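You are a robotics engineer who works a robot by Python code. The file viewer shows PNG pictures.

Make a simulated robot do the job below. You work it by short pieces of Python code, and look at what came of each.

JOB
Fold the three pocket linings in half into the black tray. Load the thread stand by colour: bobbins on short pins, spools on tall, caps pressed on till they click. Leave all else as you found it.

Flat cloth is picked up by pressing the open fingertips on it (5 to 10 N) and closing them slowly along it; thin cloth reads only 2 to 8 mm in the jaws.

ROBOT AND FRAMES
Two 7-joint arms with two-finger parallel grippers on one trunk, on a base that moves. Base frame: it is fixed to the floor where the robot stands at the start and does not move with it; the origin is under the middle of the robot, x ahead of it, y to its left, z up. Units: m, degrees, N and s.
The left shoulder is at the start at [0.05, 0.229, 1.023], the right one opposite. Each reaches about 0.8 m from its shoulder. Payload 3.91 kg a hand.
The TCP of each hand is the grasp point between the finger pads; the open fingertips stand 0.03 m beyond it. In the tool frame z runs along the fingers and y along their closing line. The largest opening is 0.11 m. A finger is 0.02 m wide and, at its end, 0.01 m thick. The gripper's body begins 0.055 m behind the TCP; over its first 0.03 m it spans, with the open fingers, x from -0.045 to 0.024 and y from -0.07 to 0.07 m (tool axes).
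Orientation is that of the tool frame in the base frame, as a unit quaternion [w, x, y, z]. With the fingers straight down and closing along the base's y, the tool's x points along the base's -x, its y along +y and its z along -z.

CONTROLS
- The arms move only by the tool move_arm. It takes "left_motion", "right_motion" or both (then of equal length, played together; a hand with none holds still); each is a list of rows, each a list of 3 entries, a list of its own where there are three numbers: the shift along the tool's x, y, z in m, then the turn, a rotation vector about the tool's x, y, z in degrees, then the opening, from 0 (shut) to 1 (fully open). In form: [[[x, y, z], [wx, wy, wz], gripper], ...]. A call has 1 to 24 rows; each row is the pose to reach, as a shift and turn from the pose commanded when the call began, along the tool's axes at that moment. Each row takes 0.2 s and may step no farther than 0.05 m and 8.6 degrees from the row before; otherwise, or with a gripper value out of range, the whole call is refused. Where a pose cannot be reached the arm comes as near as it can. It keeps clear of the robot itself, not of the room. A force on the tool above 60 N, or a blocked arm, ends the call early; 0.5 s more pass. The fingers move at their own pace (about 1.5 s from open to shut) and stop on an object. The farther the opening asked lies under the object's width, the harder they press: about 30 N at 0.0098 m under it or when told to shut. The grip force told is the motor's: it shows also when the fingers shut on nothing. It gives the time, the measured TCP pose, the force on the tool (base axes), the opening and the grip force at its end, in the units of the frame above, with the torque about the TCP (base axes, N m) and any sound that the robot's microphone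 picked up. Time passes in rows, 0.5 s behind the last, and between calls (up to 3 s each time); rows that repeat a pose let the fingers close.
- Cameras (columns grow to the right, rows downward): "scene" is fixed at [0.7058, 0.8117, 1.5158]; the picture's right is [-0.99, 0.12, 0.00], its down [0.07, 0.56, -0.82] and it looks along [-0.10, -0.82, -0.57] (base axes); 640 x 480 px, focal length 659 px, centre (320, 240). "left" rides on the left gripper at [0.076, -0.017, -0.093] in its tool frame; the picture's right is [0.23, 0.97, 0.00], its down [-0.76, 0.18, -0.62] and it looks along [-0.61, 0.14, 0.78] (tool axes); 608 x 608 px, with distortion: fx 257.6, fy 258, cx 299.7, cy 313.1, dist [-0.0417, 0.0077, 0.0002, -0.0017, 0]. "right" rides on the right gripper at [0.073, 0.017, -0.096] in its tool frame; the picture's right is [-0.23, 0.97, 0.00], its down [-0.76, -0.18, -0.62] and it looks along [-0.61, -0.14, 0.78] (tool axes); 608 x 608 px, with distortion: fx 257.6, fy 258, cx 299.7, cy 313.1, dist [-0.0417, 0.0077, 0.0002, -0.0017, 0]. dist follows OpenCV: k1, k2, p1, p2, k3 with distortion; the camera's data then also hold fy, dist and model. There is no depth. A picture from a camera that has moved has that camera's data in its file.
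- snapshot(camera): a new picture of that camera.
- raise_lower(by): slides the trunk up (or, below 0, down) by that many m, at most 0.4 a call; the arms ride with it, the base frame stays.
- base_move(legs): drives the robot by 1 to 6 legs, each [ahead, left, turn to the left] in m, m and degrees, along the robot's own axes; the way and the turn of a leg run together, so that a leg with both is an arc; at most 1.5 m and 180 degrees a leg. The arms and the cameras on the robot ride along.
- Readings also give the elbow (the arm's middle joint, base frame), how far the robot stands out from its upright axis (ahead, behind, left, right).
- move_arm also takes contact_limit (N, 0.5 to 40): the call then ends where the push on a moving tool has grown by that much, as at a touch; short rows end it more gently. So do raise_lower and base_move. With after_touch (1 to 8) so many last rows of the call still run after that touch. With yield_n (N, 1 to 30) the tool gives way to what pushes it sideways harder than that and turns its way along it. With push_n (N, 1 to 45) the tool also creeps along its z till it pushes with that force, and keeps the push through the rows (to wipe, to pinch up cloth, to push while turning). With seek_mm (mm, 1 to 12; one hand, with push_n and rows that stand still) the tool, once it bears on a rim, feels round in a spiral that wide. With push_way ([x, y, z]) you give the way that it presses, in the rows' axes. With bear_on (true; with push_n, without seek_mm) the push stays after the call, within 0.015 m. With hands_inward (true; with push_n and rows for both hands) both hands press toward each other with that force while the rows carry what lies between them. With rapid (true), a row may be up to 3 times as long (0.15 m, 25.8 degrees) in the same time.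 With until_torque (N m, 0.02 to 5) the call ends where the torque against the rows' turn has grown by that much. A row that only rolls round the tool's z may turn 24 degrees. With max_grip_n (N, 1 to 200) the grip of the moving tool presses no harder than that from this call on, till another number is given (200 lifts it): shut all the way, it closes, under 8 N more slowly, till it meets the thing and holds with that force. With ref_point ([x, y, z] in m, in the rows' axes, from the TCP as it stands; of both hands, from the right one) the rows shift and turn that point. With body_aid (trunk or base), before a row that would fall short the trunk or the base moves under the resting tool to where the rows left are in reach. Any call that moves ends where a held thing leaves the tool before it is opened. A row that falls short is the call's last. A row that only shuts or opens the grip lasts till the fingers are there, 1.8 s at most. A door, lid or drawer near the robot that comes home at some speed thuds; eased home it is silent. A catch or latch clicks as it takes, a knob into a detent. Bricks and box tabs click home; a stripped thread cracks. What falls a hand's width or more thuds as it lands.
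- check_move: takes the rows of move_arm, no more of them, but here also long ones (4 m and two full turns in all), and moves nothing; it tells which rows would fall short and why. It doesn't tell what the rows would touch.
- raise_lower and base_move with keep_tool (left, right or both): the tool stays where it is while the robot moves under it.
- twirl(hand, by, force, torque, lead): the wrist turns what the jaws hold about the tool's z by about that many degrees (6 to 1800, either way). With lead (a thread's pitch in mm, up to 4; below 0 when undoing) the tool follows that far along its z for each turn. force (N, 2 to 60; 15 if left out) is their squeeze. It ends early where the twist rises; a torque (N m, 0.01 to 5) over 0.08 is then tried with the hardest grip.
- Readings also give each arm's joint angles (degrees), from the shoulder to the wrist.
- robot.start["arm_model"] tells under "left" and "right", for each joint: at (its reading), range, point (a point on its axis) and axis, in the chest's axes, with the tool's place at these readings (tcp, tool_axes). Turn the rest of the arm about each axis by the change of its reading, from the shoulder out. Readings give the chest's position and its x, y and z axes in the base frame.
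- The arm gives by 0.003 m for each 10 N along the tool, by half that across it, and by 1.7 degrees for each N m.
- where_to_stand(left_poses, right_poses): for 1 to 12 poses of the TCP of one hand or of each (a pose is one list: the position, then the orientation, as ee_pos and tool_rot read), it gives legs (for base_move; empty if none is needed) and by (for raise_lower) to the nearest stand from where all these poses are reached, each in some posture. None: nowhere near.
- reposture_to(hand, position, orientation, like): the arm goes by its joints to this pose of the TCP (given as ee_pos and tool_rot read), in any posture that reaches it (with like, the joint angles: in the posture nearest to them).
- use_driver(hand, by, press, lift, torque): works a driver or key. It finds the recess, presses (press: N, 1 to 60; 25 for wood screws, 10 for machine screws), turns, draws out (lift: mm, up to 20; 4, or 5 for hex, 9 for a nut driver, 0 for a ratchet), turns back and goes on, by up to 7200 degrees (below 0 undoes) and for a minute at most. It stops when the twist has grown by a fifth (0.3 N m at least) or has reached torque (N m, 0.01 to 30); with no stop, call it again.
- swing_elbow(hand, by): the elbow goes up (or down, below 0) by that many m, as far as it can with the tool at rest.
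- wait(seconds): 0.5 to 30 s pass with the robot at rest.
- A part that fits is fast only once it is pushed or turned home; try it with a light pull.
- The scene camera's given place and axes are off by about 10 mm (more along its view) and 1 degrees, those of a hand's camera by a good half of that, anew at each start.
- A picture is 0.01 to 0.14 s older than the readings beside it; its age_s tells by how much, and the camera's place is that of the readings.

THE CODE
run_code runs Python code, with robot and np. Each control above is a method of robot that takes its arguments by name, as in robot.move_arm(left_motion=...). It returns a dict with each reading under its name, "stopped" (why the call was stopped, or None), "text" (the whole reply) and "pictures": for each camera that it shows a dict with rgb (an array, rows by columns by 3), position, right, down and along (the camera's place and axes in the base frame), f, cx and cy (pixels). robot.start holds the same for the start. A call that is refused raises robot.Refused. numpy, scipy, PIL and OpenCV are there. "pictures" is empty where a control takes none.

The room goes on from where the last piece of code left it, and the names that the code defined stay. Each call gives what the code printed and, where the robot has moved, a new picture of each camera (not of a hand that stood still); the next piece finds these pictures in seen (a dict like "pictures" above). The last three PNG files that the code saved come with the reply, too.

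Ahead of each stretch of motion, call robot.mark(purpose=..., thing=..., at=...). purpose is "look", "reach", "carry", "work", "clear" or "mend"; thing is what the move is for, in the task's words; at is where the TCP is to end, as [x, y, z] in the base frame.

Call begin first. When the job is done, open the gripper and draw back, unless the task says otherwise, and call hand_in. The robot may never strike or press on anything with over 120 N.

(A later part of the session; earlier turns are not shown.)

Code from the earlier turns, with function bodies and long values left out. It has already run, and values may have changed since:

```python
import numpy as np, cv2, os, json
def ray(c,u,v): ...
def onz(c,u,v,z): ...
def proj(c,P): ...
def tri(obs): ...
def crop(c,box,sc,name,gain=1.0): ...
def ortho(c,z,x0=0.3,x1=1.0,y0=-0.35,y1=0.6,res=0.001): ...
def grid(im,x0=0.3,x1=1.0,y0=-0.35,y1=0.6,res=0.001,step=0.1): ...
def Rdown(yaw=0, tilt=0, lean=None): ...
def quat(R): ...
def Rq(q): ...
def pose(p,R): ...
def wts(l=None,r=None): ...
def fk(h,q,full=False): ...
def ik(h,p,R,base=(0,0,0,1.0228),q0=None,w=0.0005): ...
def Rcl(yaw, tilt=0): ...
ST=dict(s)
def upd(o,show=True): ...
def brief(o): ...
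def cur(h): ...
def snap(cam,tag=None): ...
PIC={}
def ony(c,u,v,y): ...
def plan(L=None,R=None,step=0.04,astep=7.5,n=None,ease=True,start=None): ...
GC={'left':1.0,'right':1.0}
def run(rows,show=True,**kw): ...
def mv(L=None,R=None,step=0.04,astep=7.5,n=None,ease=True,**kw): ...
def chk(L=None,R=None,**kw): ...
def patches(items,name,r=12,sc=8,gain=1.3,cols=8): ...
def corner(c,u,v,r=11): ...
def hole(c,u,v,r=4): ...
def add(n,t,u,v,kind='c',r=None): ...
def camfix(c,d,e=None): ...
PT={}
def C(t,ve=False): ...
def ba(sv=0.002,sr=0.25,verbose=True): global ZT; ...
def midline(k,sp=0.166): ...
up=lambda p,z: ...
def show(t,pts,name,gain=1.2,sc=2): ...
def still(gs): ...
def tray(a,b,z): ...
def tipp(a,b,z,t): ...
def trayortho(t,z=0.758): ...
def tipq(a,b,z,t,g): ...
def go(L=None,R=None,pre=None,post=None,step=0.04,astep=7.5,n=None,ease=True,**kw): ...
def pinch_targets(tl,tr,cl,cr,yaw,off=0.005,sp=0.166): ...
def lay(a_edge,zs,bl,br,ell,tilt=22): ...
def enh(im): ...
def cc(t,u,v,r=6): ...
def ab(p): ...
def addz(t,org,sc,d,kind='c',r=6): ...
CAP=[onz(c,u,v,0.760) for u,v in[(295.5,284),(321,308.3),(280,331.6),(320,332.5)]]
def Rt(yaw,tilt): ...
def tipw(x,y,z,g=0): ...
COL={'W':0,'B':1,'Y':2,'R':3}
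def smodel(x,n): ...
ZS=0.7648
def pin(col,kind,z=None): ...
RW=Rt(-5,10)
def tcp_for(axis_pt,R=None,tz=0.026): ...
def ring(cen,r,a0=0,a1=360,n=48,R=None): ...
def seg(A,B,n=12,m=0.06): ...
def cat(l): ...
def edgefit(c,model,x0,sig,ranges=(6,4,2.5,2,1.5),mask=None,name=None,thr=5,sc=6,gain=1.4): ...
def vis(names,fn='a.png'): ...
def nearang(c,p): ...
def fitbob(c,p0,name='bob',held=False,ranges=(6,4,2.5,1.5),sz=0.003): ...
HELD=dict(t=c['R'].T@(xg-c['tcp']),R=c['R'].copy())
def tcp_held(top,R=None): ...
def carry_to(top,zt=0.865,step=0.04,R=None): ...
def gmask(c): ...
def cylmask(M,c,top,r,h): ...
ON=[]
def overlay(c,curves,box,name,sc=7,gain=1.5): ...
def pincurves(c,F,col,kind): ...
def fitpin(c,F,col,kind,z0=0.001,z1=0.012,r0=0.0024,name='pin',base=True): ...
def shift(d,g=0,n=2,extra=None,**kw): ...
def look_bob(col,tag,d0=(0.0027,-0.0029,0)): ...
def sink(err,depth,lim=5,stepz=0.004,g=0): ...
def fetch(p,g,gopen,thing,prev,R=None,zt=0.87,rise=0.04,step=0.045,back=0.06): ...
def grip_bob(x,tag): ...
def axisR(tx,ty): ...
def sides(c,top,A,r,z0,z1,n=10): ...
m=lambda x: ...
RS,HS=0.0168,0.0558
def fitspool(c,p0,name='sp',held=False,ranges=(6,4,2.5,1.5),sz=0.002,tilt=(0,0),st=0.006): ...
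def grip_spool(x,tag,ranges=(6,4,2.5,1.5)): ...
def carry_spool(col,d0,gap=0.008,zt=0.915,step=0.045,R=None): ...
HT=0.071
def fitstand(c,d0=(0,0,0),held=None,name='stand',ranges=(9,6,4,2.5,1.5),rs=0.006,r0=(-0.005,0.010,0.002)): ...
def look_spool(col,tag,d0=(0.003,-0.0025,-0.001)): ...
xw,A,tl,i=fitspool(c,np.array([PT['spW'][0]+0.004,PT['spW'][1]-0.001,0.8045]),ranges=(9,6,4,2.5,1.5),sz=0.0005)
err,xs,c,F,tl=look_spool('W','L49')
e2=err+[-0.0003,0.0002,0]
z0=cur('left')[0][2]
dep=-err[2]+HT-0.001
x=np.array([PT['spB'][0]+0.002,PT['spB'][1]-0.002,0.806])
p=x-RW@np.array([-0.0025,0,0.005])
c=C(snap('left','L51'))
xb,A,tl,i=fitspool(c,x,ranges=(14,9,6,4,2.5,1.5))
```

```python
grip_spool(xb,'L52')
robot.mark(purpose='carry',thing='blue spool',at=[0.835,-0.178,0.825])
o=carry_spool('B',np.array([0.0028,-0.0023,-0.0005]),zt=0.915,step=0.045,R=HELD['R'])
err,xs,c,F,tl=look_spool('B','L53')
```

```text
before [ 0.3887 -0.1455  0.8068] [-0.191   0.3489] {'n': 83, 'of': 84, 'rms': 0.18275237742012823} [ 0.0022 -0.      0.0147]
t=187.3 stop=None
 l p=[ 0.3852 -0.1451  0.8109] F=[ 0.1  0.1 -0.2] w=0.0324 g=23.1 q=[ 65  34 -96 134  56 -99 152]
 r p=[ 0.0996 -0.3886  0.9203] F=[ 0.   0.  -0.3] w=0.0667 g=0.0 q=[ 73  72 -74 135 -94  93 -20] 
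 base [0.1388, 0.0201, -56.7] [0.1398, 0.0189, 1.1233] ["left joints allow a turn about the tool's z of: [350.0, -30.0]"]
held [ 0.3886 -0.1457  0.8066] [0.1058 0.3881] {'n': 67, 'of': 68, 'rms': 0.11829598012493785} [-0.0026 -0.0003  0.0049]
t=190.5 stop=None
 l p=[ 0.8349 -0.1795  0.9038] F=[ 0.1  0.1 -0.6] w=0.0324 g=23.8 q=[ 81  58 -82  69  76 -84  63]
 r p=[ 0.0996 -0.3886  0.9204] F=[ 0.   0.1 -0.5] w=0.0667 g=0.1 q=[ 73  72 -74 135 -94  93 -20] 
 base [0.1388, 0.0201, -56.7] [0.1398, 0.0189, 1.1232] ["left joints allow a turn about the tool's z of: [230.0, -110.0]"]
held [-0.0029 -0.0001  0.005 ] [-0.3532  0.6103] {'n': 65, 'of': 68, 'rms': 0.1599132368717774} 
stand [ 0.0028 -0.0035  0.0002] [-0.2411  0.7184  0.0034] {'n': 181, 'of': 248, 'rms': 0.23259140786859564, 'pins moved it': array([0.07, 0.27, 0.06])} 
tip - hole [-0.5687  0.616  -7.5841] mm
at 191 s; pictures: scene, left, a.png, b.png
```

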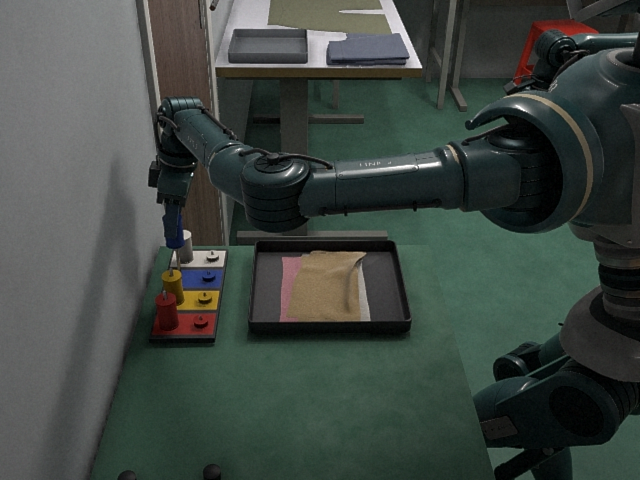

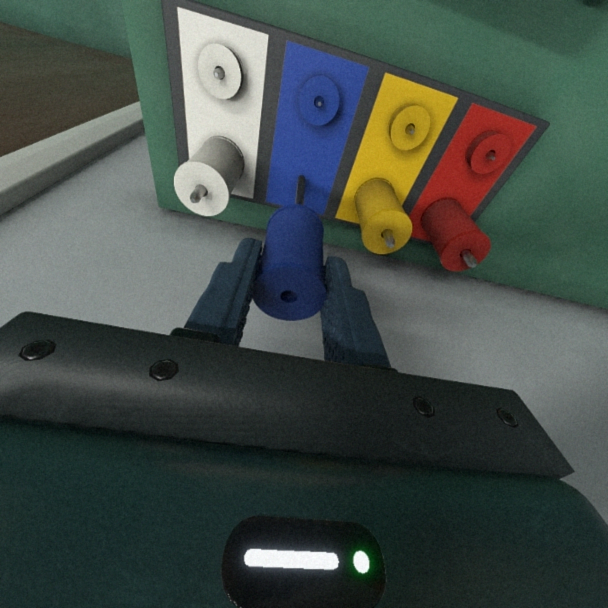

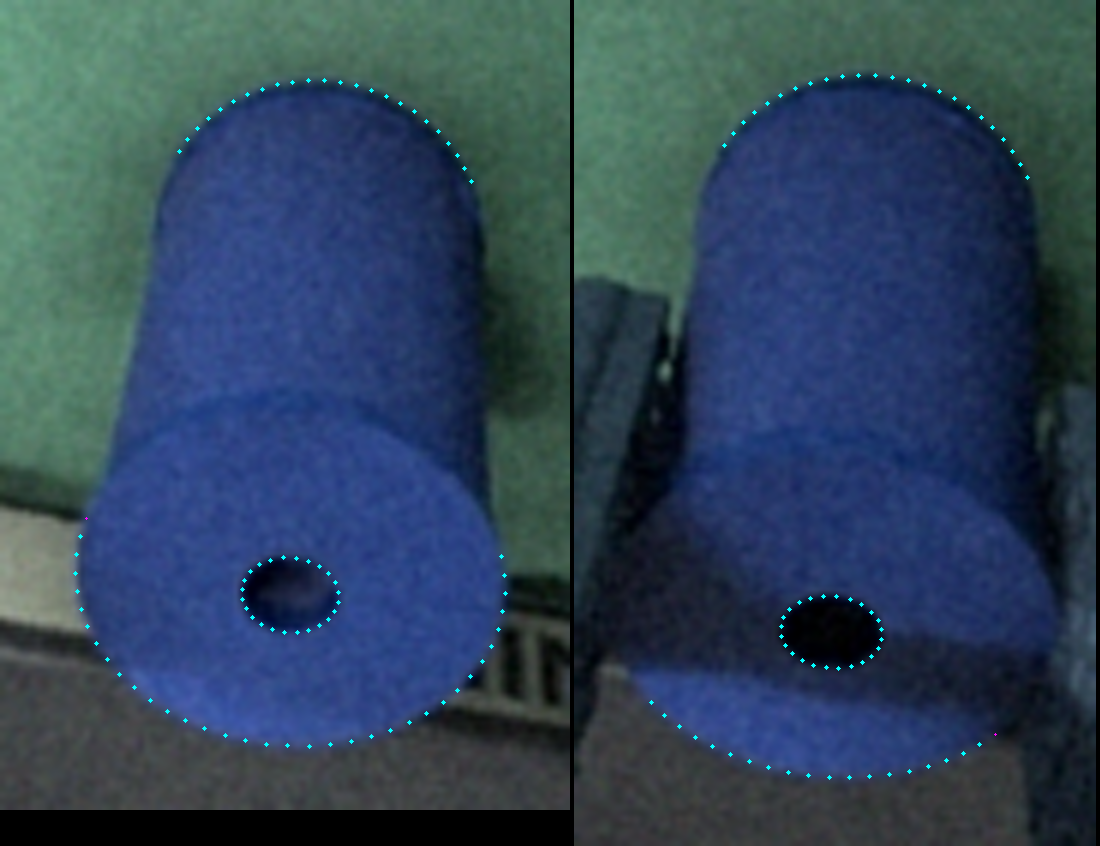

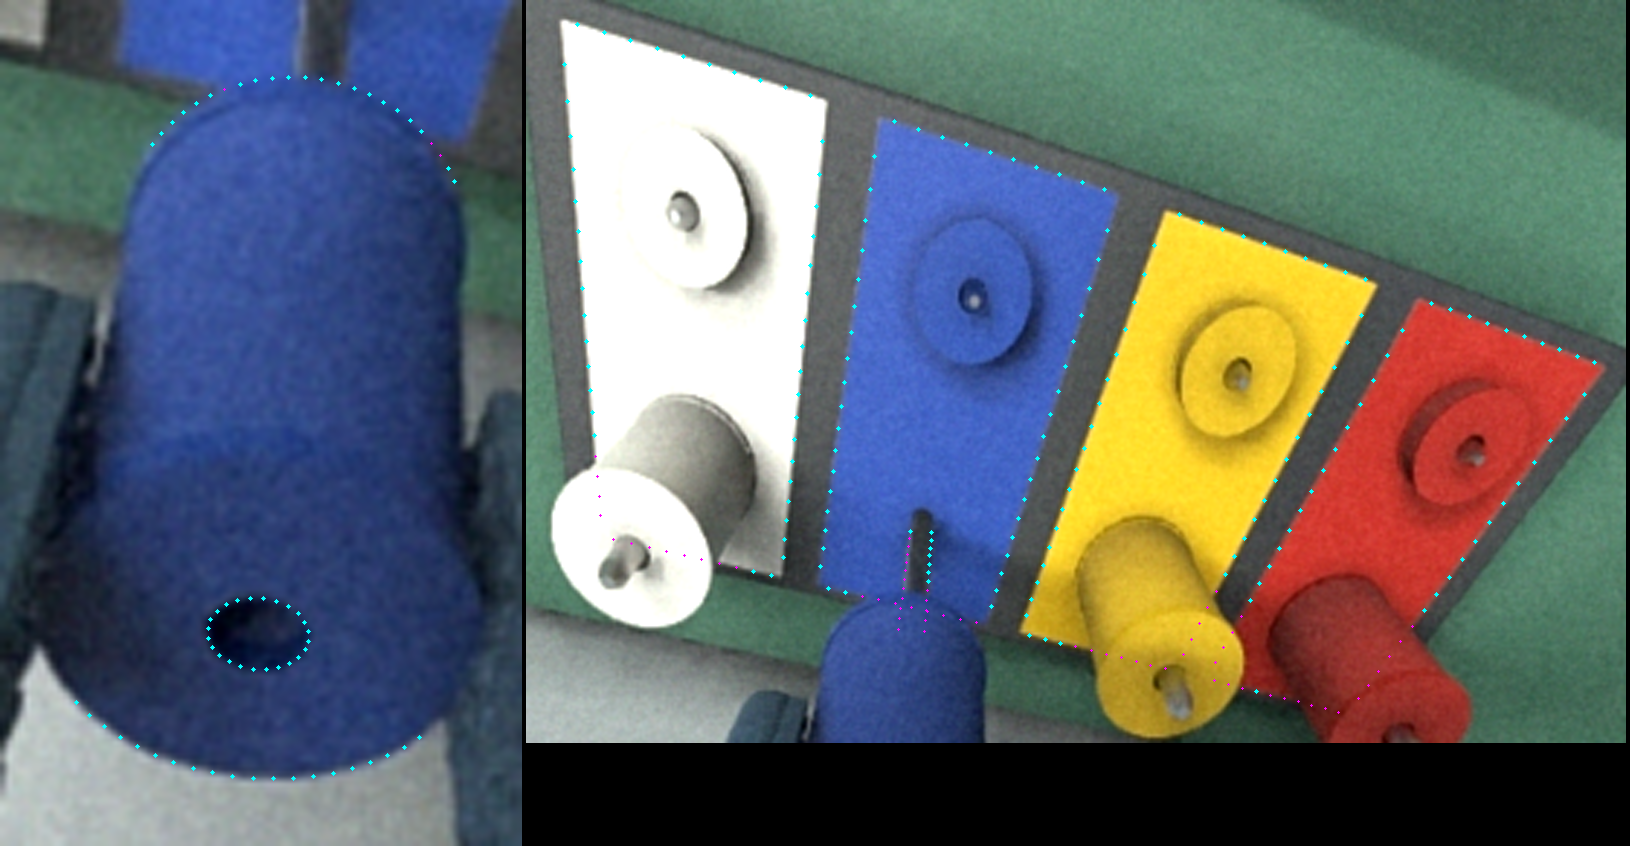

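```python
z0=cur('left')[0][2];dep=-err[2]+HT-0.0005
o=sink(err*[1,0.7,1],dep,lim=6,stepz=0.005)
c=C(snap('left','L54'))
crop(PIC['L36'],(50,90,250,300),6,'a.png',2.2)
crop(PIC['L40'],(160,180,330,360),6,'b.png',2.2)
```

```text
t=194.1 stop=None
 l p=[ 0.8345 -0.1786  0.8254] F=[-0.2 -0.1  0. ] w=0.0324 g=23.6 q=[ 72  56 -82  65  75 -75  63]
 r p=[ 0.0996 -0.3886  0.9203] F=[ 0.1  0.2 -0.3] w=0.0667 g=0.0 q=[ 73  72 -74 135 -94  93 -20] 
 base [0.1388, 0.0201, -56.7] [0.1399, 0.0188, 1.1232] ["left joints allow a turn about the tool's z of: [230.0, -110.0]"]
sank 0.0784 of 0.0781
at 194 s; pictures: scene, left, a.png, b.png
```

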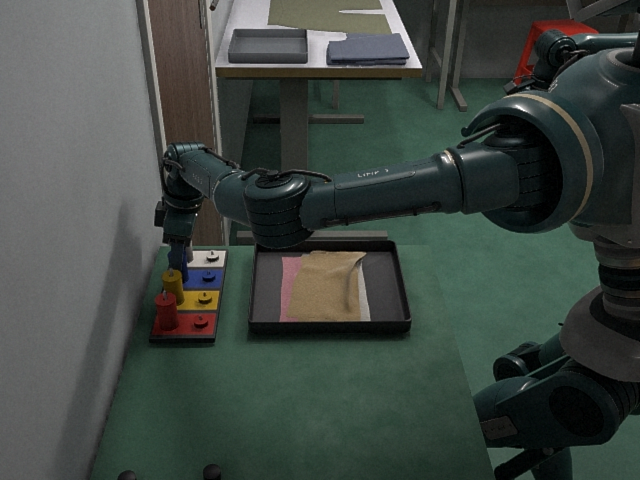

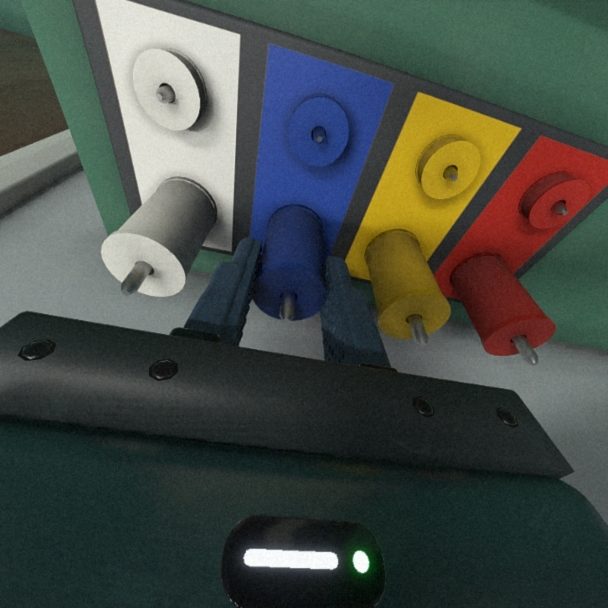

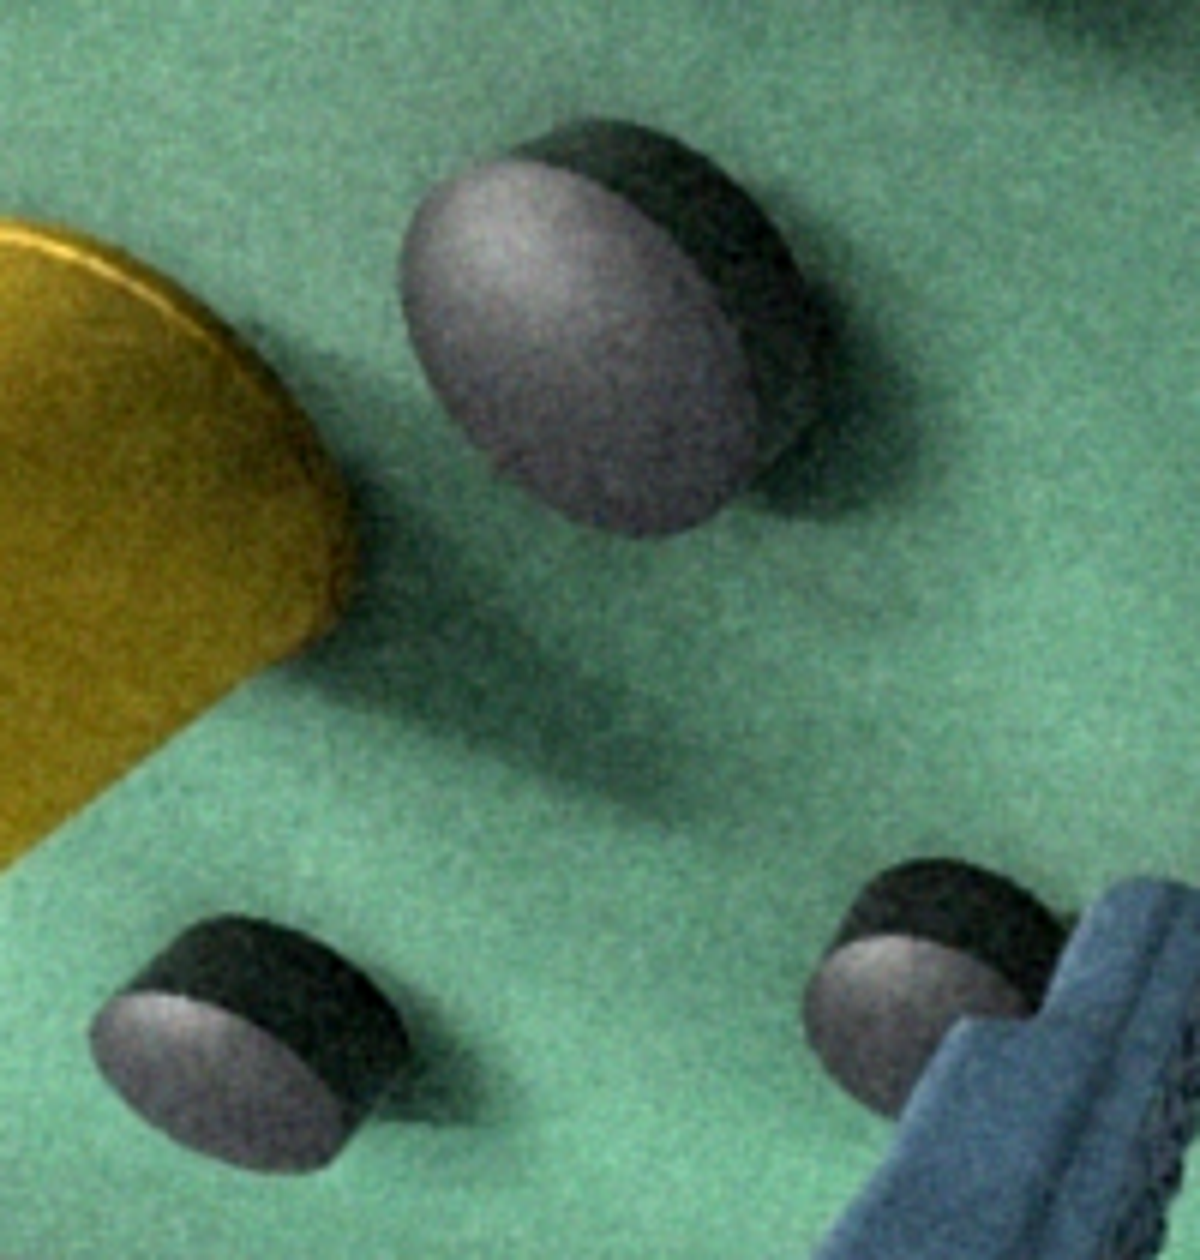

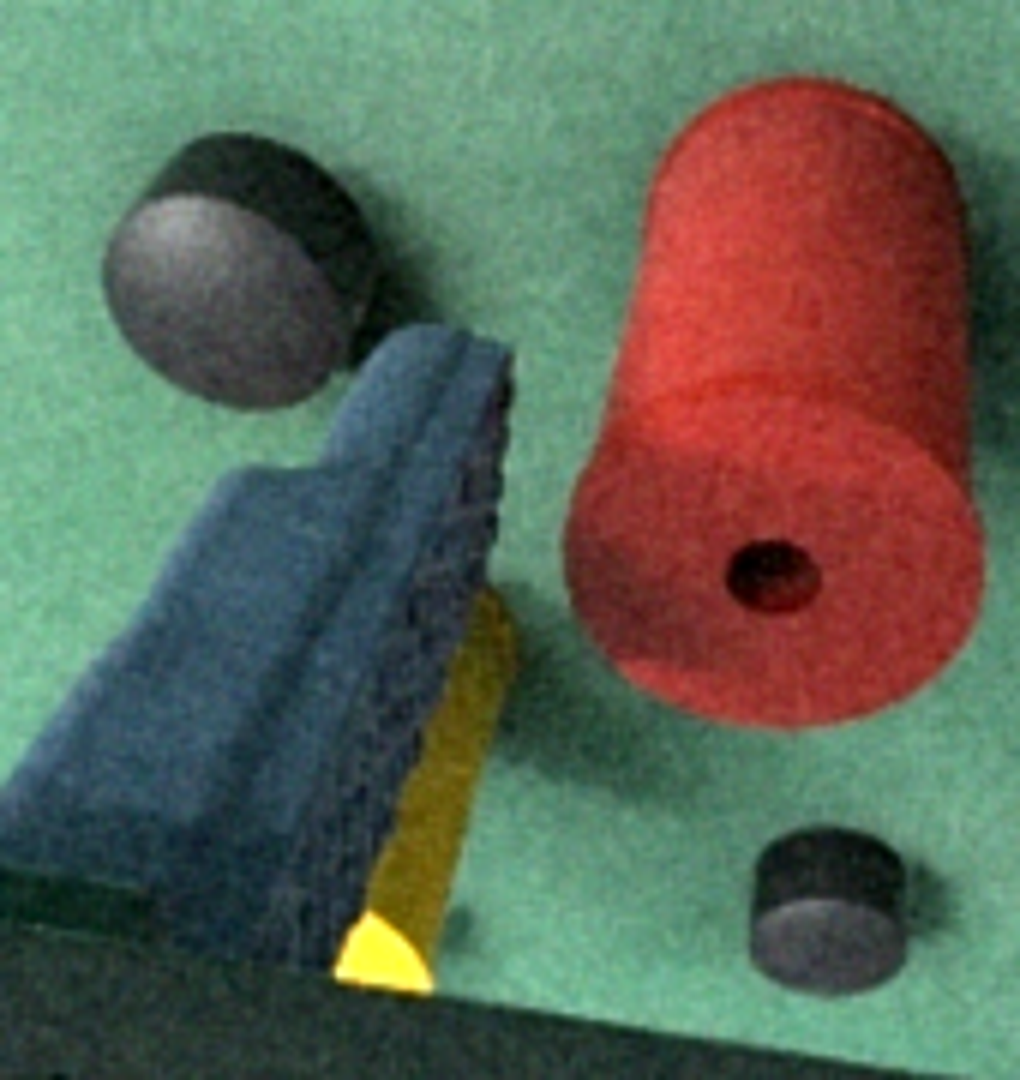

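```python
ON.append(('B','t',RS,HS))
names=[]
for t,zt_,k,uv in(('L36',0.7485,1,(146.5,148)),('L36',0.7485,2,(86,270)),('L40',0.7487,0,(199,230)),('L40',0.7487,3,(298,338))):
    c=C(t);p0=onz(c,*uv,zt_+0.014);a=nearang(c,p0)
    m=lambda x:cat([ring([x[0],x[1],zt_+x[3]],x[2]),ring([x[0],x[1],zt_],x[2],a-75,a+75,20)])
    x,i=edgefit(c,m,[p0[0],p0[1],0.0115,0.014],[.004,.004,.002,.003],ranges=(6,4,2.5,1.5),name='c%d'%k,thr=3,gain=2.2);print(t,k,x,i);names.append('c%d'%k);CAP[k]=np.array([x[0],x[1],zt_+x[3]])
vis(names)
```

```text
L36 1 [0.813  0.3052 0.012  0.0139] {'n': 60, 'of': 68, 'rms': 0.24624735720511795}
L36 2 [0.8883 0.2465 0.012  0.0138] {'n': 64, 'of': 68, 'rms': 0.20198161881340404}
L40 0 [0.7749 0.2494 0.0119 0.0139] {'n': 65, 'of': 68, 'rms': 0.18899479196876398}
L40 3 [0.868  0.3231 0.0118 0.0136] {'n': 64, 'of': 68, 'rms': 0.11196029816036959}
at 194 s; pictures: a.png
```

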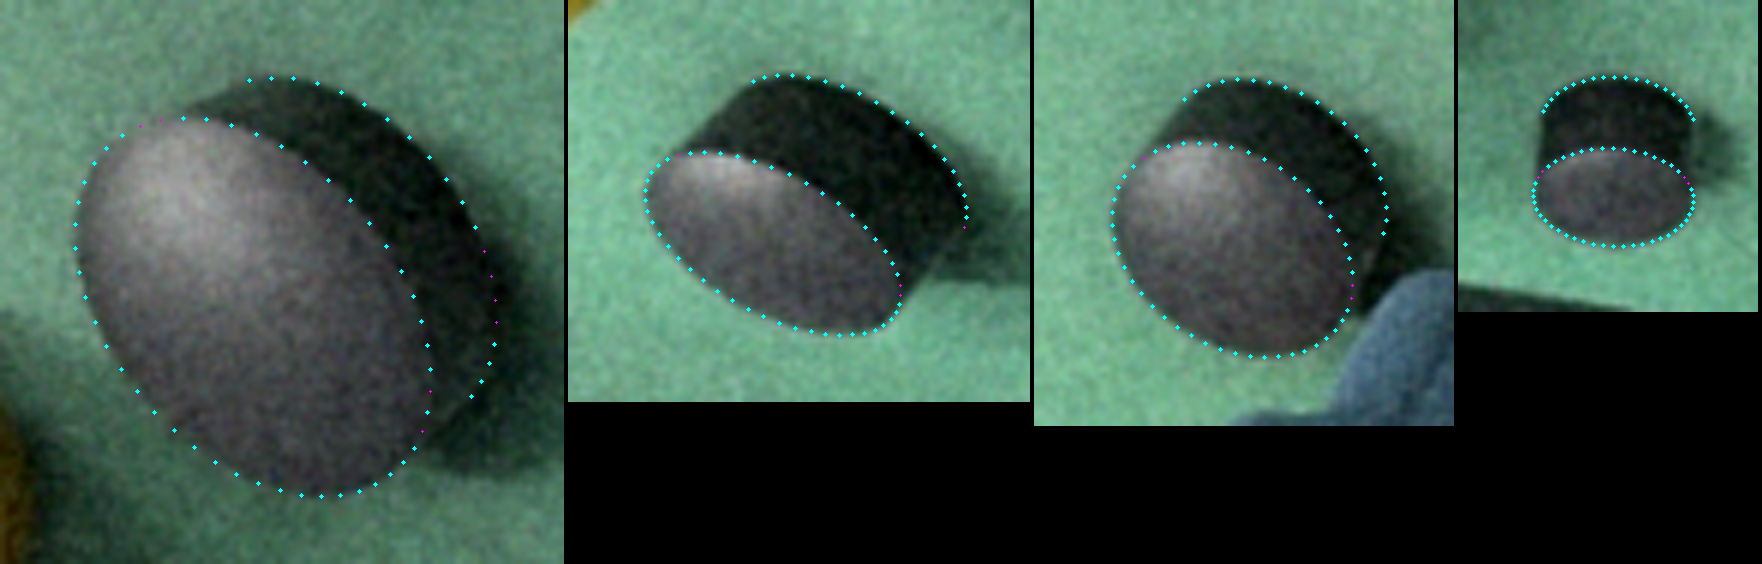

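```python
RC,HC=0.012,0.014
def fitcap(c,p0,name='cap',held=False,ranges=(6,4,2.5,1.5),sz=0.002):
    a=nearang(c,p0)
    if held: m=lambda x:cat([ring(x,RC,a-60,a+60,22),ring(x,RC,a+120,a+240,22),ring(x-[0,0,HC],RC,a-55,a+55,22)])
    else: m=lambda x:cat([ring(x,RC),ring(x-[0,0,HC],RC,a-70,a+70,22)])
    return edgefit(c,m,p0,[.004,.004,sz],ranges=ranges,name=name,thr=2.5,gain=2.4)
WC=np.array([-0.0015,0,0.0203])
def grip_cap(x,tag):
    c=C(snap('left',tag+'a'));x,i=fitcap(c,np.array(x),'c0',ranges=(8,6,4,2.5,1.5),sz=0.0012);t=c['R'].T@(x-c['tcp']);print('before',x,i,t)
    d=c['R']@(t-WC);assert i['n']>45 and np.abs(d).max()<0.007,d
    if np.abs(d).max()>0.0013: o=run(dict(left_motion=[[[round(float(v),5) for v in t-WC],[0,0,0],g] for g in(GC['left']-0.05,0,0,0)]),max_grip_n=200);t=WC
    else: o=run(dict(left_motion=still([0,0])),max_grip_n=200)
    c=C(snap('left',tag));p0=c['tcp']+c['R']@(t*[1,0,1]);p0[2]=x[2];xg,i=fitcap(c,p0,held=True,ranges=(4,2.5,1.5),sz=0.0005)
    HELD.update(t=c['R'].T@(xg-c['tcp']),R=c['R'].copy());print('held',xg,i,HELD['t']);vis(['c0','cap'])
    assert 0.019<ST['left_width']<0.026 and i['n']>35
def look_cap(col,tag,d0=(0.003,-0.0025,-0.0005)):
    c=C(snap('left',tag));xh,i=fitcap(c,c['tcp']+c['R']@HELD['t'],held=True,ranges=(3,2,1.5),sz=0.0003)
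    F,xs,j=fitstand(c,d0,held=(xh,RC,HC));tip=F(pin(col,'t',ZS+HT));err=tip-(xh-[0,0,HC])
    print('held',c['R'].T@(xh-c['tcp']),i,'\nstand',xs[:3],np.degrees(xs[3:]),j,'\ntip - hole',err*1000,'mm')
    cv=[(pincurves(c,F,k,'t')[20:],(0,255,255)) for k in COL]+[(ring(F(pin(k,'t',ZS+HS)),r_,n=40)[0],(255,0,255)) for k in COL for r_ in(RS,)]
    overlay(c,cv,np.array([170,190,430,330]),'pins',5);vis(['cap','pins'],'b.png');return err,xs,c,F
def carry_cap(col,d0,gap=0.008,zt=0.89,step=0.047):
    a,Ra=cur('left');R=HELD['R'];e=tcp_held(pin(col,'t',ZS+HT+HC+gap)+d0,R);d=(e-a)*[1,1,0];d/=np.linalg.norm(d)
    return go([(a+[-0.003,0,0.04],Ra,0),(up(a+0.09*d,zt),None,0),(up(e-0.05*d,max(zt,e[2]+0.012)),R,0),(e,R,0)],step=step)
x=CAP[0];p=x-RW@WC
o=fetch(p,0.36,0.39,'pin cap','blue spool',zt=0.885,back=0.08,rise=0.058)
grip_cap(x,'L55')
robot.mark(purpose='carry',thing='pin cap',at=[0.827,-0.241,0.858])
o=carry_cap('W',np.array([0.0025,-0.0028,-0.0005]))
err,xs,c,F=look_cap('W','L56')
```

```text
t=197.9 stop=None
 l p=[0.7703 0.2496 0.7841] F=[0.1 0.2 0.4] w=0.0394 g=0.0 q=[  75  118 -113   97   86  -44   32]
 r p=[ 0.0996 -0.3886  0.9203] F=[ 0.1  0.2 -0.1] w=0.0667 g=0.0 q=[ 73  72 -74 135 -95  93 -20] 
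 base [0.1388, 0.0201, -56.7] [0.1398, 0.0192, 1.1247] ["left joints allow a turn about the tool's z of: [200.0, -140.0]"]
before [0.776  0.2497 0.7616] {'n': 63, 'of': 70, 'rms': 0.28415373869929395} [-0.0016  0.0005  0.0231]
t=199.0 stop=None
 l p=[0.7701 0.2501 0.7824] F=[ 0.  -0.9  1.4] w=0.0226 g=30.0 q=[  75  118 -114   97   87  -44   32]
 r p=[ 0.0995 -0.3886  0.9203] F=[0.1 0.2 0. ] w=0.0667 g=0.1 q=[ 73  72 -74 135 -95  93 -20] 
 base [0.1388, 0.0201, -56.7] [0.1396, 0.0191, 1.1247] ["left joints allow a turn about the tool's z of: [200.0, -140.0]"]
held [0.776  0.2496 0.762 ] {'n': 58, 'of': 66, 'rms': 0.20676577763803272} [-0.0022 -0.      0.0211]
t=202.3 stop=None
 l p=[ 0.8282 -0.2402  0.8753] F=[-0.5  0.2  0.1] w=0.0226 g=29.6 q=[ 79  45 -81  55  74 -82  62]
 r p=[ 0.0996 -0.3885  0.9204] F=[ 0.1  0.  -0.4] w=0.0667 g=0.0 q=[ 73  72 -74 135 -94  93 -20] 
 base [0.1388, 0.0201, -56.7] [0.1397, 0.0194, 1.1238] ["left joints allow a turn about the tool's z of: [230.0, -110.0]"]
held [-0.0022 -0.0001  0.0211] {'n': 57, 'of': 66, 'rms': 0.17037777924378097} 
stand [ 0.0021 -0.0034 -0.0004] [-0.3074  0.6891  0.0333] {'n': 143, 'of': 224, 'rms': 0.22046294741392497} 
tip - hole [-2.3531 -1.2585 -5.5981] mm
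at 202 s; pictures: scene, left, a.png, b.png
```

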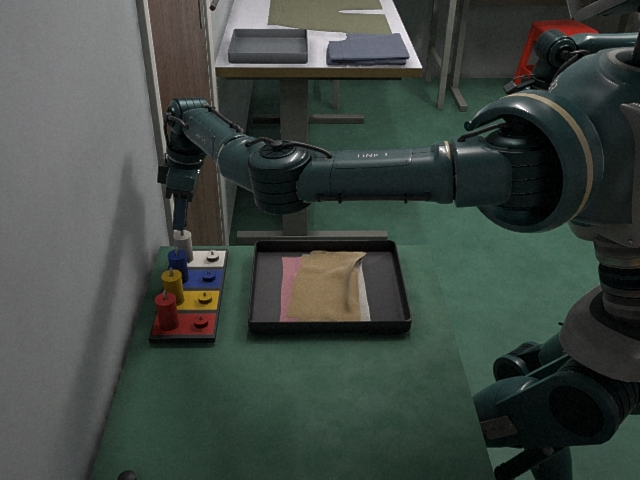

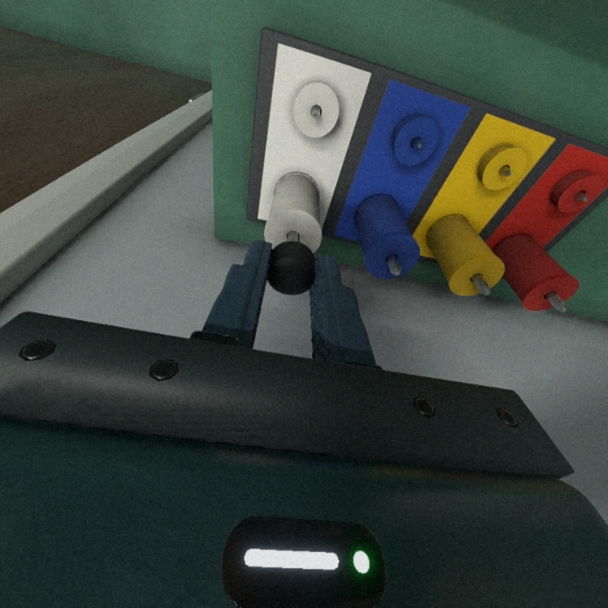

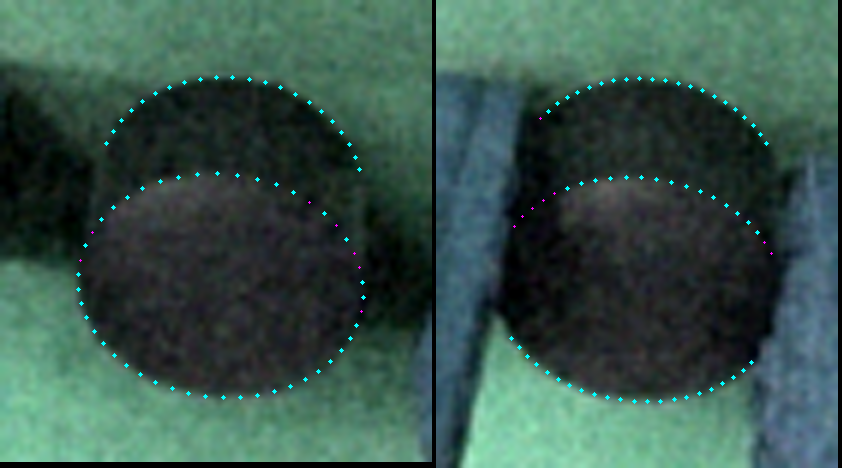

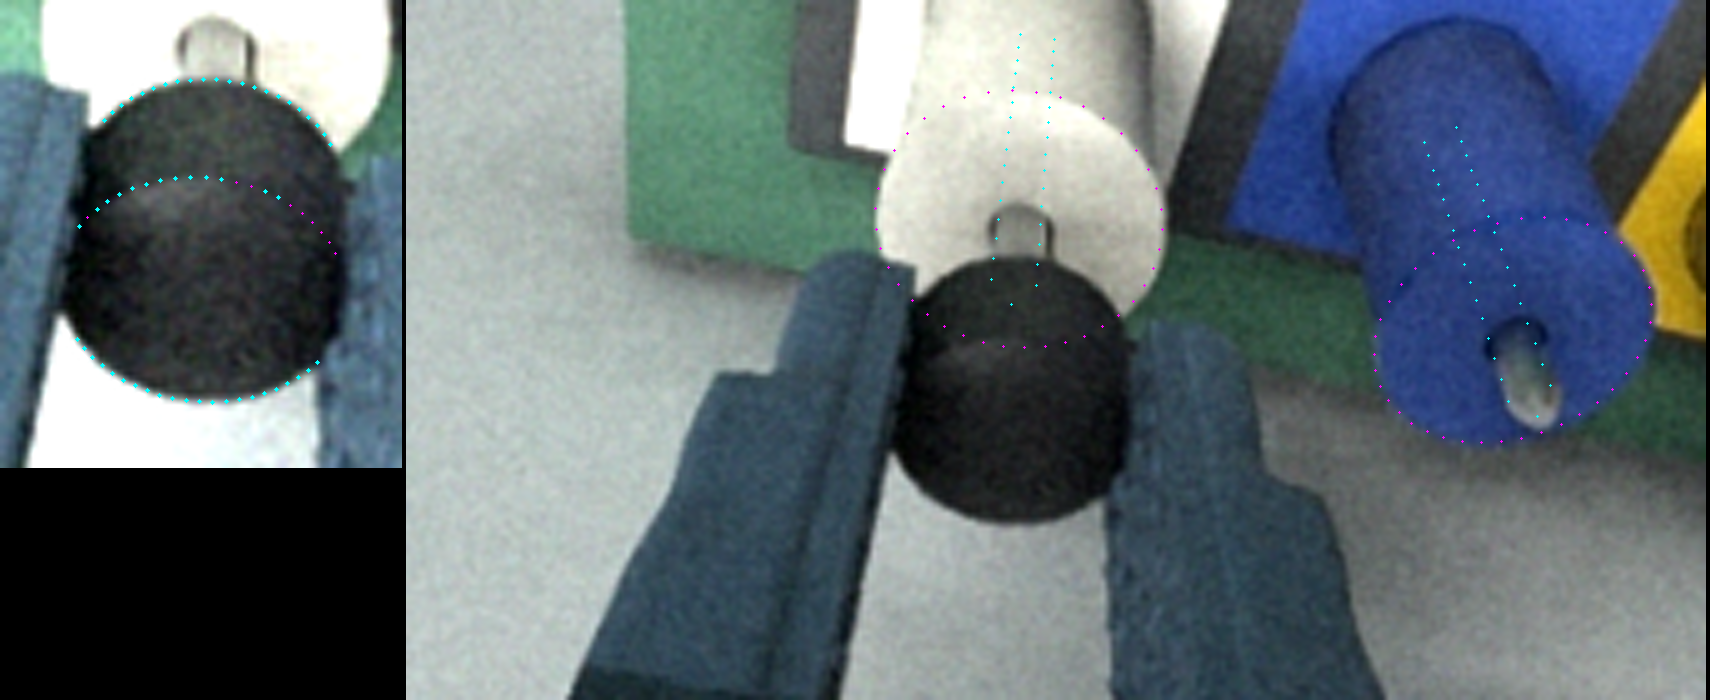

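```python
robot.mark(purpose='work',thing='pin cap',at=[0.826,-0.241,0.857])
z0=cur('left')[0][2];ztip=z0+err[2];print('cap bottom meets tip level at TCP z',ztip)
o=sink(err,-err[2]+0.0135,lim=5,stepz=0.0022)
print(o['text'])
print('on the pin by',ztip-cur('left')[0][2])
c=C(snap('left','L57'));crop(PIC['L57'],(230,200,350,320),7,'c.png',1.6)
```

```text
cap bottom meets tip level at TCP z 0.869701928508292
t=204.3 stop=None
 l p=[ 0.8265 -0.2414  0.8585] F=[0.5 0.6 4.1] w=0.0226 g=30.2 q=[ 77  44 -80  55  73 -80  62]
 r p=[ 0.0993 -0.3885  0.9205] F=[ 0.2 -0.2 -0.5] w=0.0667 g=0.0 q=[ 73  72 -74 135 -94  93 -20] 
 base [0.1388, 0.0201, -56.7] [0.1393, 0.0194, 1.1239] ["left joints allow a turn about the tool's z of: [230.0, -110.0]"]
sank 0.0168 of 0.0191
t: 204.3
left_ee_pos: [0.8265, -0.2414, 0.8585]
left_tool_rot: [0.088, 0.044, 0.995, -0.002]
left_wrist_force: [0.5, 0.6, 4.1]
left_moment: [-0.01, 0.05, 0.0]
left_width: 0.0226
left_grasp_force: 30.2
left_joint angles: [77.0, 44.5, -80.5, 54.7, 73.3, -80.3, 62.2]
left_elbow: [0.654, 0.0259, 1.0737]
right_ee_pos: [0.0993, -0.3885, 0.9205]
right_tool_rot: [0.002, 0.973, 0.233, 0.002]
right_wrist_force: [0.2, -0.2, -0.5]
right_moment: [0.03, 0.02, 0.0]
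right_width: 0.0667
right_grasp_force: 0.0
right_joint angles: [72.7, 71.6, -74.3, 135.4, -94.5, 93.0, -20.4]
right_elbow: [-0.2012, -0.4018, 1.0951]
left joints allow a turn about the tool's z of: [230.0, -110.0]
trunk travel left (down, up): [-0.344, 0.159]
robot x, y, heading: [0.1388, 0.0201, -56.7]
stands out: [0.65, 0.3, 0.5, 0.58]
chest position: [0.1393, 0.0194, 1.1239]
chest axes: [[0.5535, -0.8328, 0.0004], [0.8328, 0.5535, 0.0002], [-0.0004, 0.0002, 1.0]]
on the pin by 0.011201928508291936
at 204 s; pictures: scene, left, c.png
```

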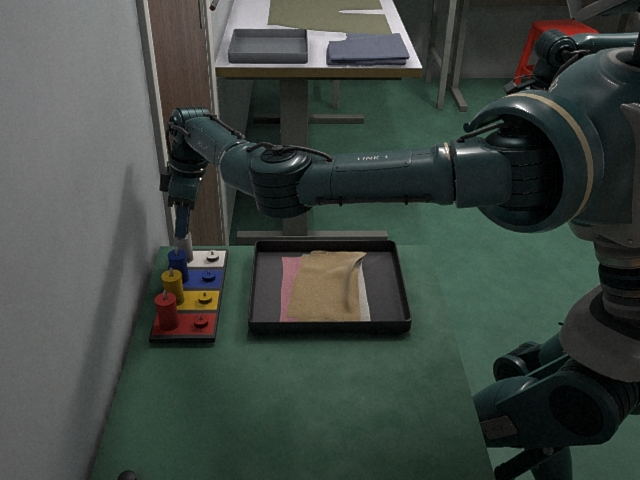

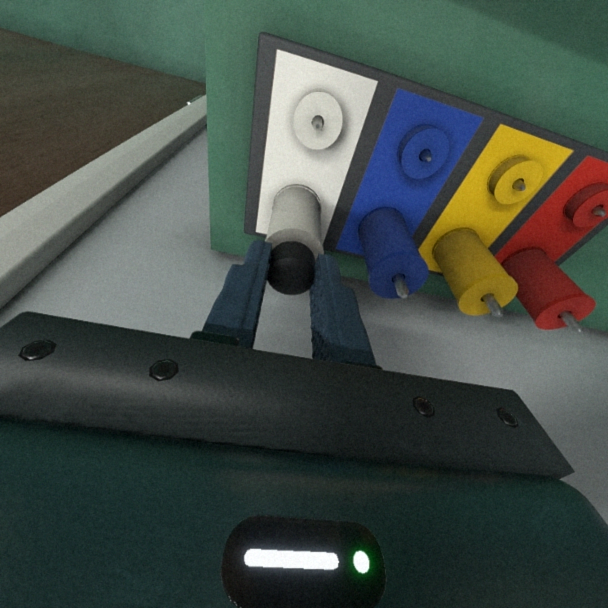

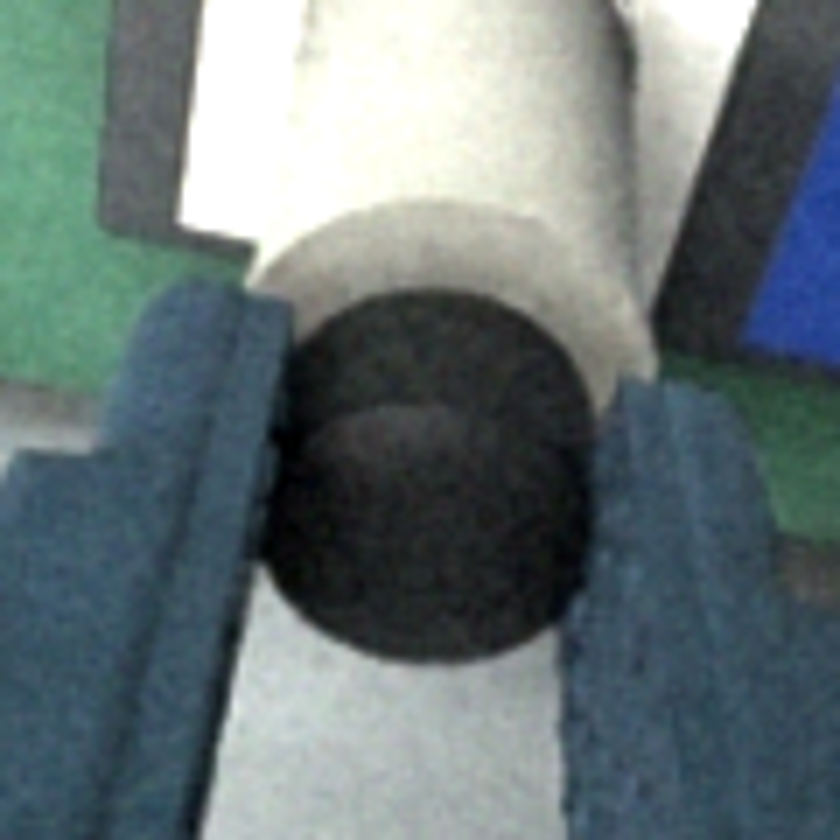

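```python
def press(N,n=5):
    _,R=cur('left');way=[round(float(v),4) for v in R.T@np.array([0,0,-1.])]
    return run(dict(left_motion=still([0]*n)),push_n=N,push_way=way)
o=press(20)
print('on the pin by',ztip-cur('left')[0][2])
c=C(snap('left','L58'));xh,i=fitcap(c,c['tcp']+c['R']@HELD['t'],held=True,ranges=(3,2,1.5),sz=0.002);print(c['R'].T@(xh-c['tcp']),i);vis(['cap'])
```

```text
t=205.6 stop=None
 l p=[ 0.8265 -0.2413  0.8574] F=[ 0.9  3.4 20.8] w=0.0226 g=30.2 q=[ 77  44 -80  54  73 -80  62]
 r p=[ 0.0984 -0.3877  0.9202] F=[ 0.   0.  -0.2] w=0.0667 g=0.1 q=[ 73  72 -74 135 -95  93 -20] 
 base [0.1388, 0.0201, -56.7] [0.1379, 0.0201, 1.1241] ["left joints allow a turn about the tool's z of: [230.0, -110.0]", 'heard: snap']
on the pin by 0.012301928508291926
[-0.0022  0.      0.0212] {'n': 60, 'of': 66, 'rms': 0.19226370559599013}
at 206 s; pictures: scene, a.png
```

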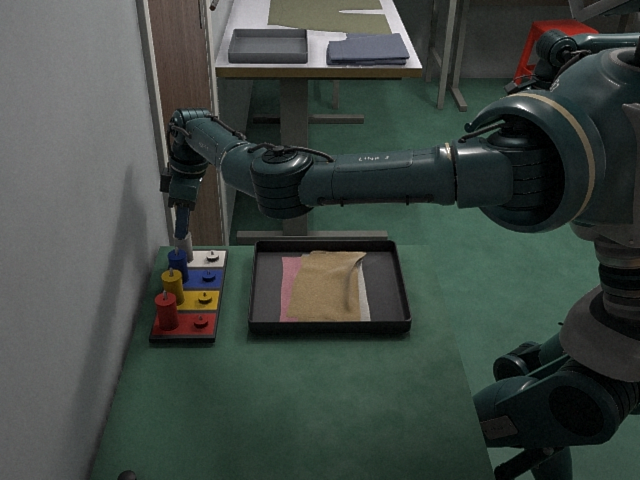

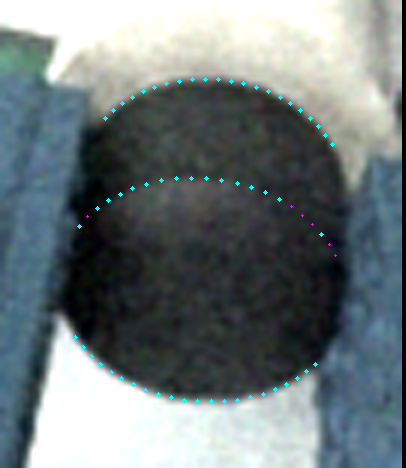

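```python
zs_=cur('left')[0][2]
o=shift([0,0,0.0068],0,2)
print('rose',cur('left')[0][2]-zs_)
```

```text
t=206.2 stop=None
 l p=[ 0.8265 -0.2413  0.8575] F=[2.1 1.1 8.4] w=0.0226 g=30.1 q=[ 77  45 -80  55  73 -80  62]
 r p=[ 0.099  -0.3882  0.9202] F=[ 0.1  0.  -0.2] w=0.0667 g=0.0 q=[ 73  72 -74 135 -94  93 -20] 
 base [0.1388, 0.02, -56.7] [0.1388, 0.0196, 1.1238] ["left joints allow a turn about the tool's z of: [230.0, -110.0]"]
rose 9.999999999998899e-05
at 206 s; pictures: scene
```

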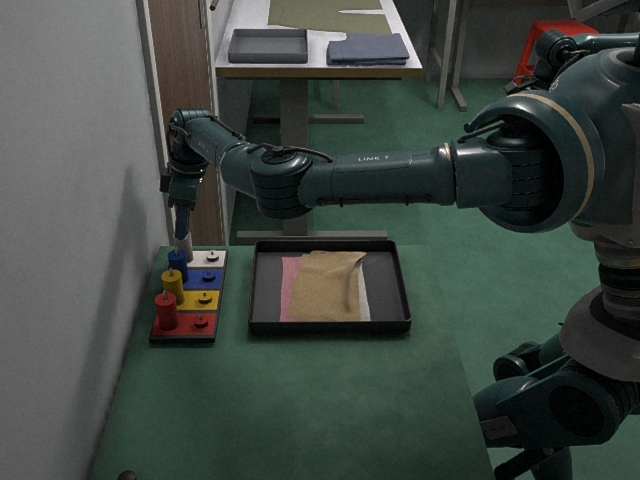

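```python
o=shift([-0.0003,-0.0002,0.0058],0,2)
print('rose',cur('left')[0][2]-zs_)
```

```text
t=206.8 stop=None
 l p=[ 0.8267 -0.2414  0.8575] F=[ 2.3  1.1 -0.9] w=0.0226 g=30.2 q=[ 77  45 -80  55  73 -80  62]
 r p=[ 0.0998 -0.3884  0.9204] F=[ 0.3  0.1 -0.4] w=0.0667 g=0.0 q=[ 73  72 -74 135 -94  93 -20] 
 base [0.1388, 0.0201, -56.7] [0.1396, 0.0194, 1.1238] ["left joints allow a turn about the tool's z of: [230.0, -110.0]"]
rose 9.999999999998899e-05
at 207 s; pictures: scene
```

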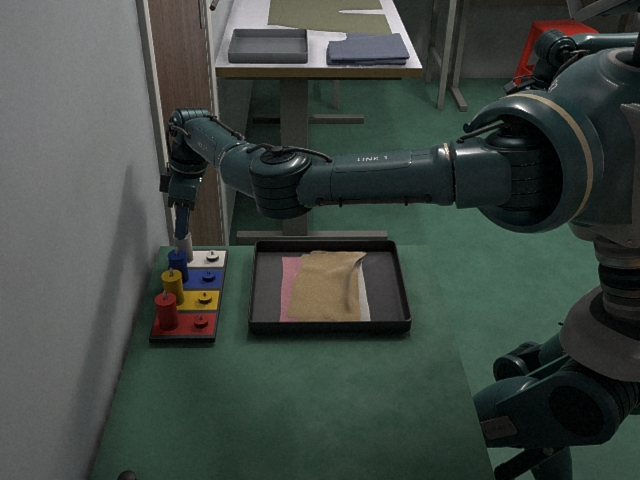

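```python
o=shift([0.0006,0.0003,0.0015],0,1)
rose=cur('left')[0][2]-zs_;print('rose',rose)
assert rose<0.001 and ST['left_wrist_force'][2]<-1.8
CAPPED=['W']
x=CAP[1]+[0.0005,0,-0.0005];p=x-RW@WC
o=fetch(p,0.36,0.34,'pin cap','pin cap',zt=0.89,back=0.08,rise=0.028)
grip_cap(x,'L59')
robot.mark(purpose='carry',thing='pin cap',at=[0.832,-0.179,0.858])
o=carry_cap('B',np.array([0.0018,-0.0033,0.0005]))
err,xs,c,F=look_cap('B','L60')
```

```text
t=207.2 stop=None
 l p=[ 0.8267 -0.2414  0.8575] F=[ 0.9  0.4 -3.2] w=0.0226 g=29.8 q=[ 77  45 -80  55  73 -80  62]
 r p=[ 0.0999 -0.3885  0.9205] F=[ 0.1  0.2 -0.4] w=0.0667 g=0.0 q=[ 73  72 -74 135 -94  93 -20] 
 base [0.1388, 0.0201, -56.7] [0.1397, 0.0193, 1.1239] ["left joints allow a turn about the tool's z of: [230.0, -110.0]"]
rose 9.999999999998899e-05
t=211.9 stop=None
 l p=[0.8094 0.3058 0.7854] F=[0.  0.1 0.4] w=0.0406 g=0.0 q=[  78  116 -116   81  100  -45   13]
 r p=[ 0.0996 -0.3885  0.9203] F=[ 0.2 -0.1 -0.3] w=0.0667 g=0.1 q=[ 73  72 -74 135 -94  93 -20] 
 base [0.1388, 0.0201, -56.7] [0.1393, 0.0193, 1.1239] ["left joints allow a turn about the tool's z of: [180.0, -160.0]"]
before [0.8134 0.306  0.7617] {'n': 61, 'of': 70, 'rms': 0.256198673318401} [0.0003 0.0005 0.024 ]
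t=213.0 stop=None
 l p=[0.8085 0.3052 0.7823] F=[ 0.2 -1.2  2.6] w=0.0230 g=30.3 q=[  78  116 -116   81  100  -45   13]
 r p=[ 0.0995 -0.3886  0.9201] F=[ 0.2 -0.1 -0.4] w=0.0667 g=0.1 q=[ 73  72 -74 135 -94  93 -20] 
 base [0.1388, 0.0201, -56.7] [0.1391, 0.0191, 1.1239] ["left joints allow a turn about the tool's z of: [180.0, -160.0]"]
held [0.8132 0.3047 0.7624] {'n': 60, 'of': 66, 'rms': 0.21217898780745198} [-0.0011 -0.      0.0204]
t=216.3 stop=None
 l p=[ 0.832  -0.178   0.8749] F=[ 0.  -0.1  0.2] w=0.0230 g=30.1 q=[ 76  57 -79  69  74 -82  63]
 r p=[ 0.0997 -0.3884  0.9203] F=[ 0.   0.3 -0.4] w=0.0667 g=0.1 q=[ 73  72 -74 135 -94  93 -20] 
 base [0.1388, 0.0201, -56.7] [0.1394, 0.0194, 1.1239] ["left joints allow a turn about the tool's z of: [230.0, -110.0]"]
held [-0.0009 -0.      0.0206] {'n': 58, 'of': 66, 'rms': 0.2645678805858026} 
stand [ 0.0027 -0.0034 -0.0001] [-0.2358  0.7798  0.0423] {'n': 164, 'of': 224, 'rms': 0.2279553865043161} 
tip - hole [ 1.1211 -1.0511 -5.1773] mm
at 216 s; pictures: scene, left, a.png, b.png
```

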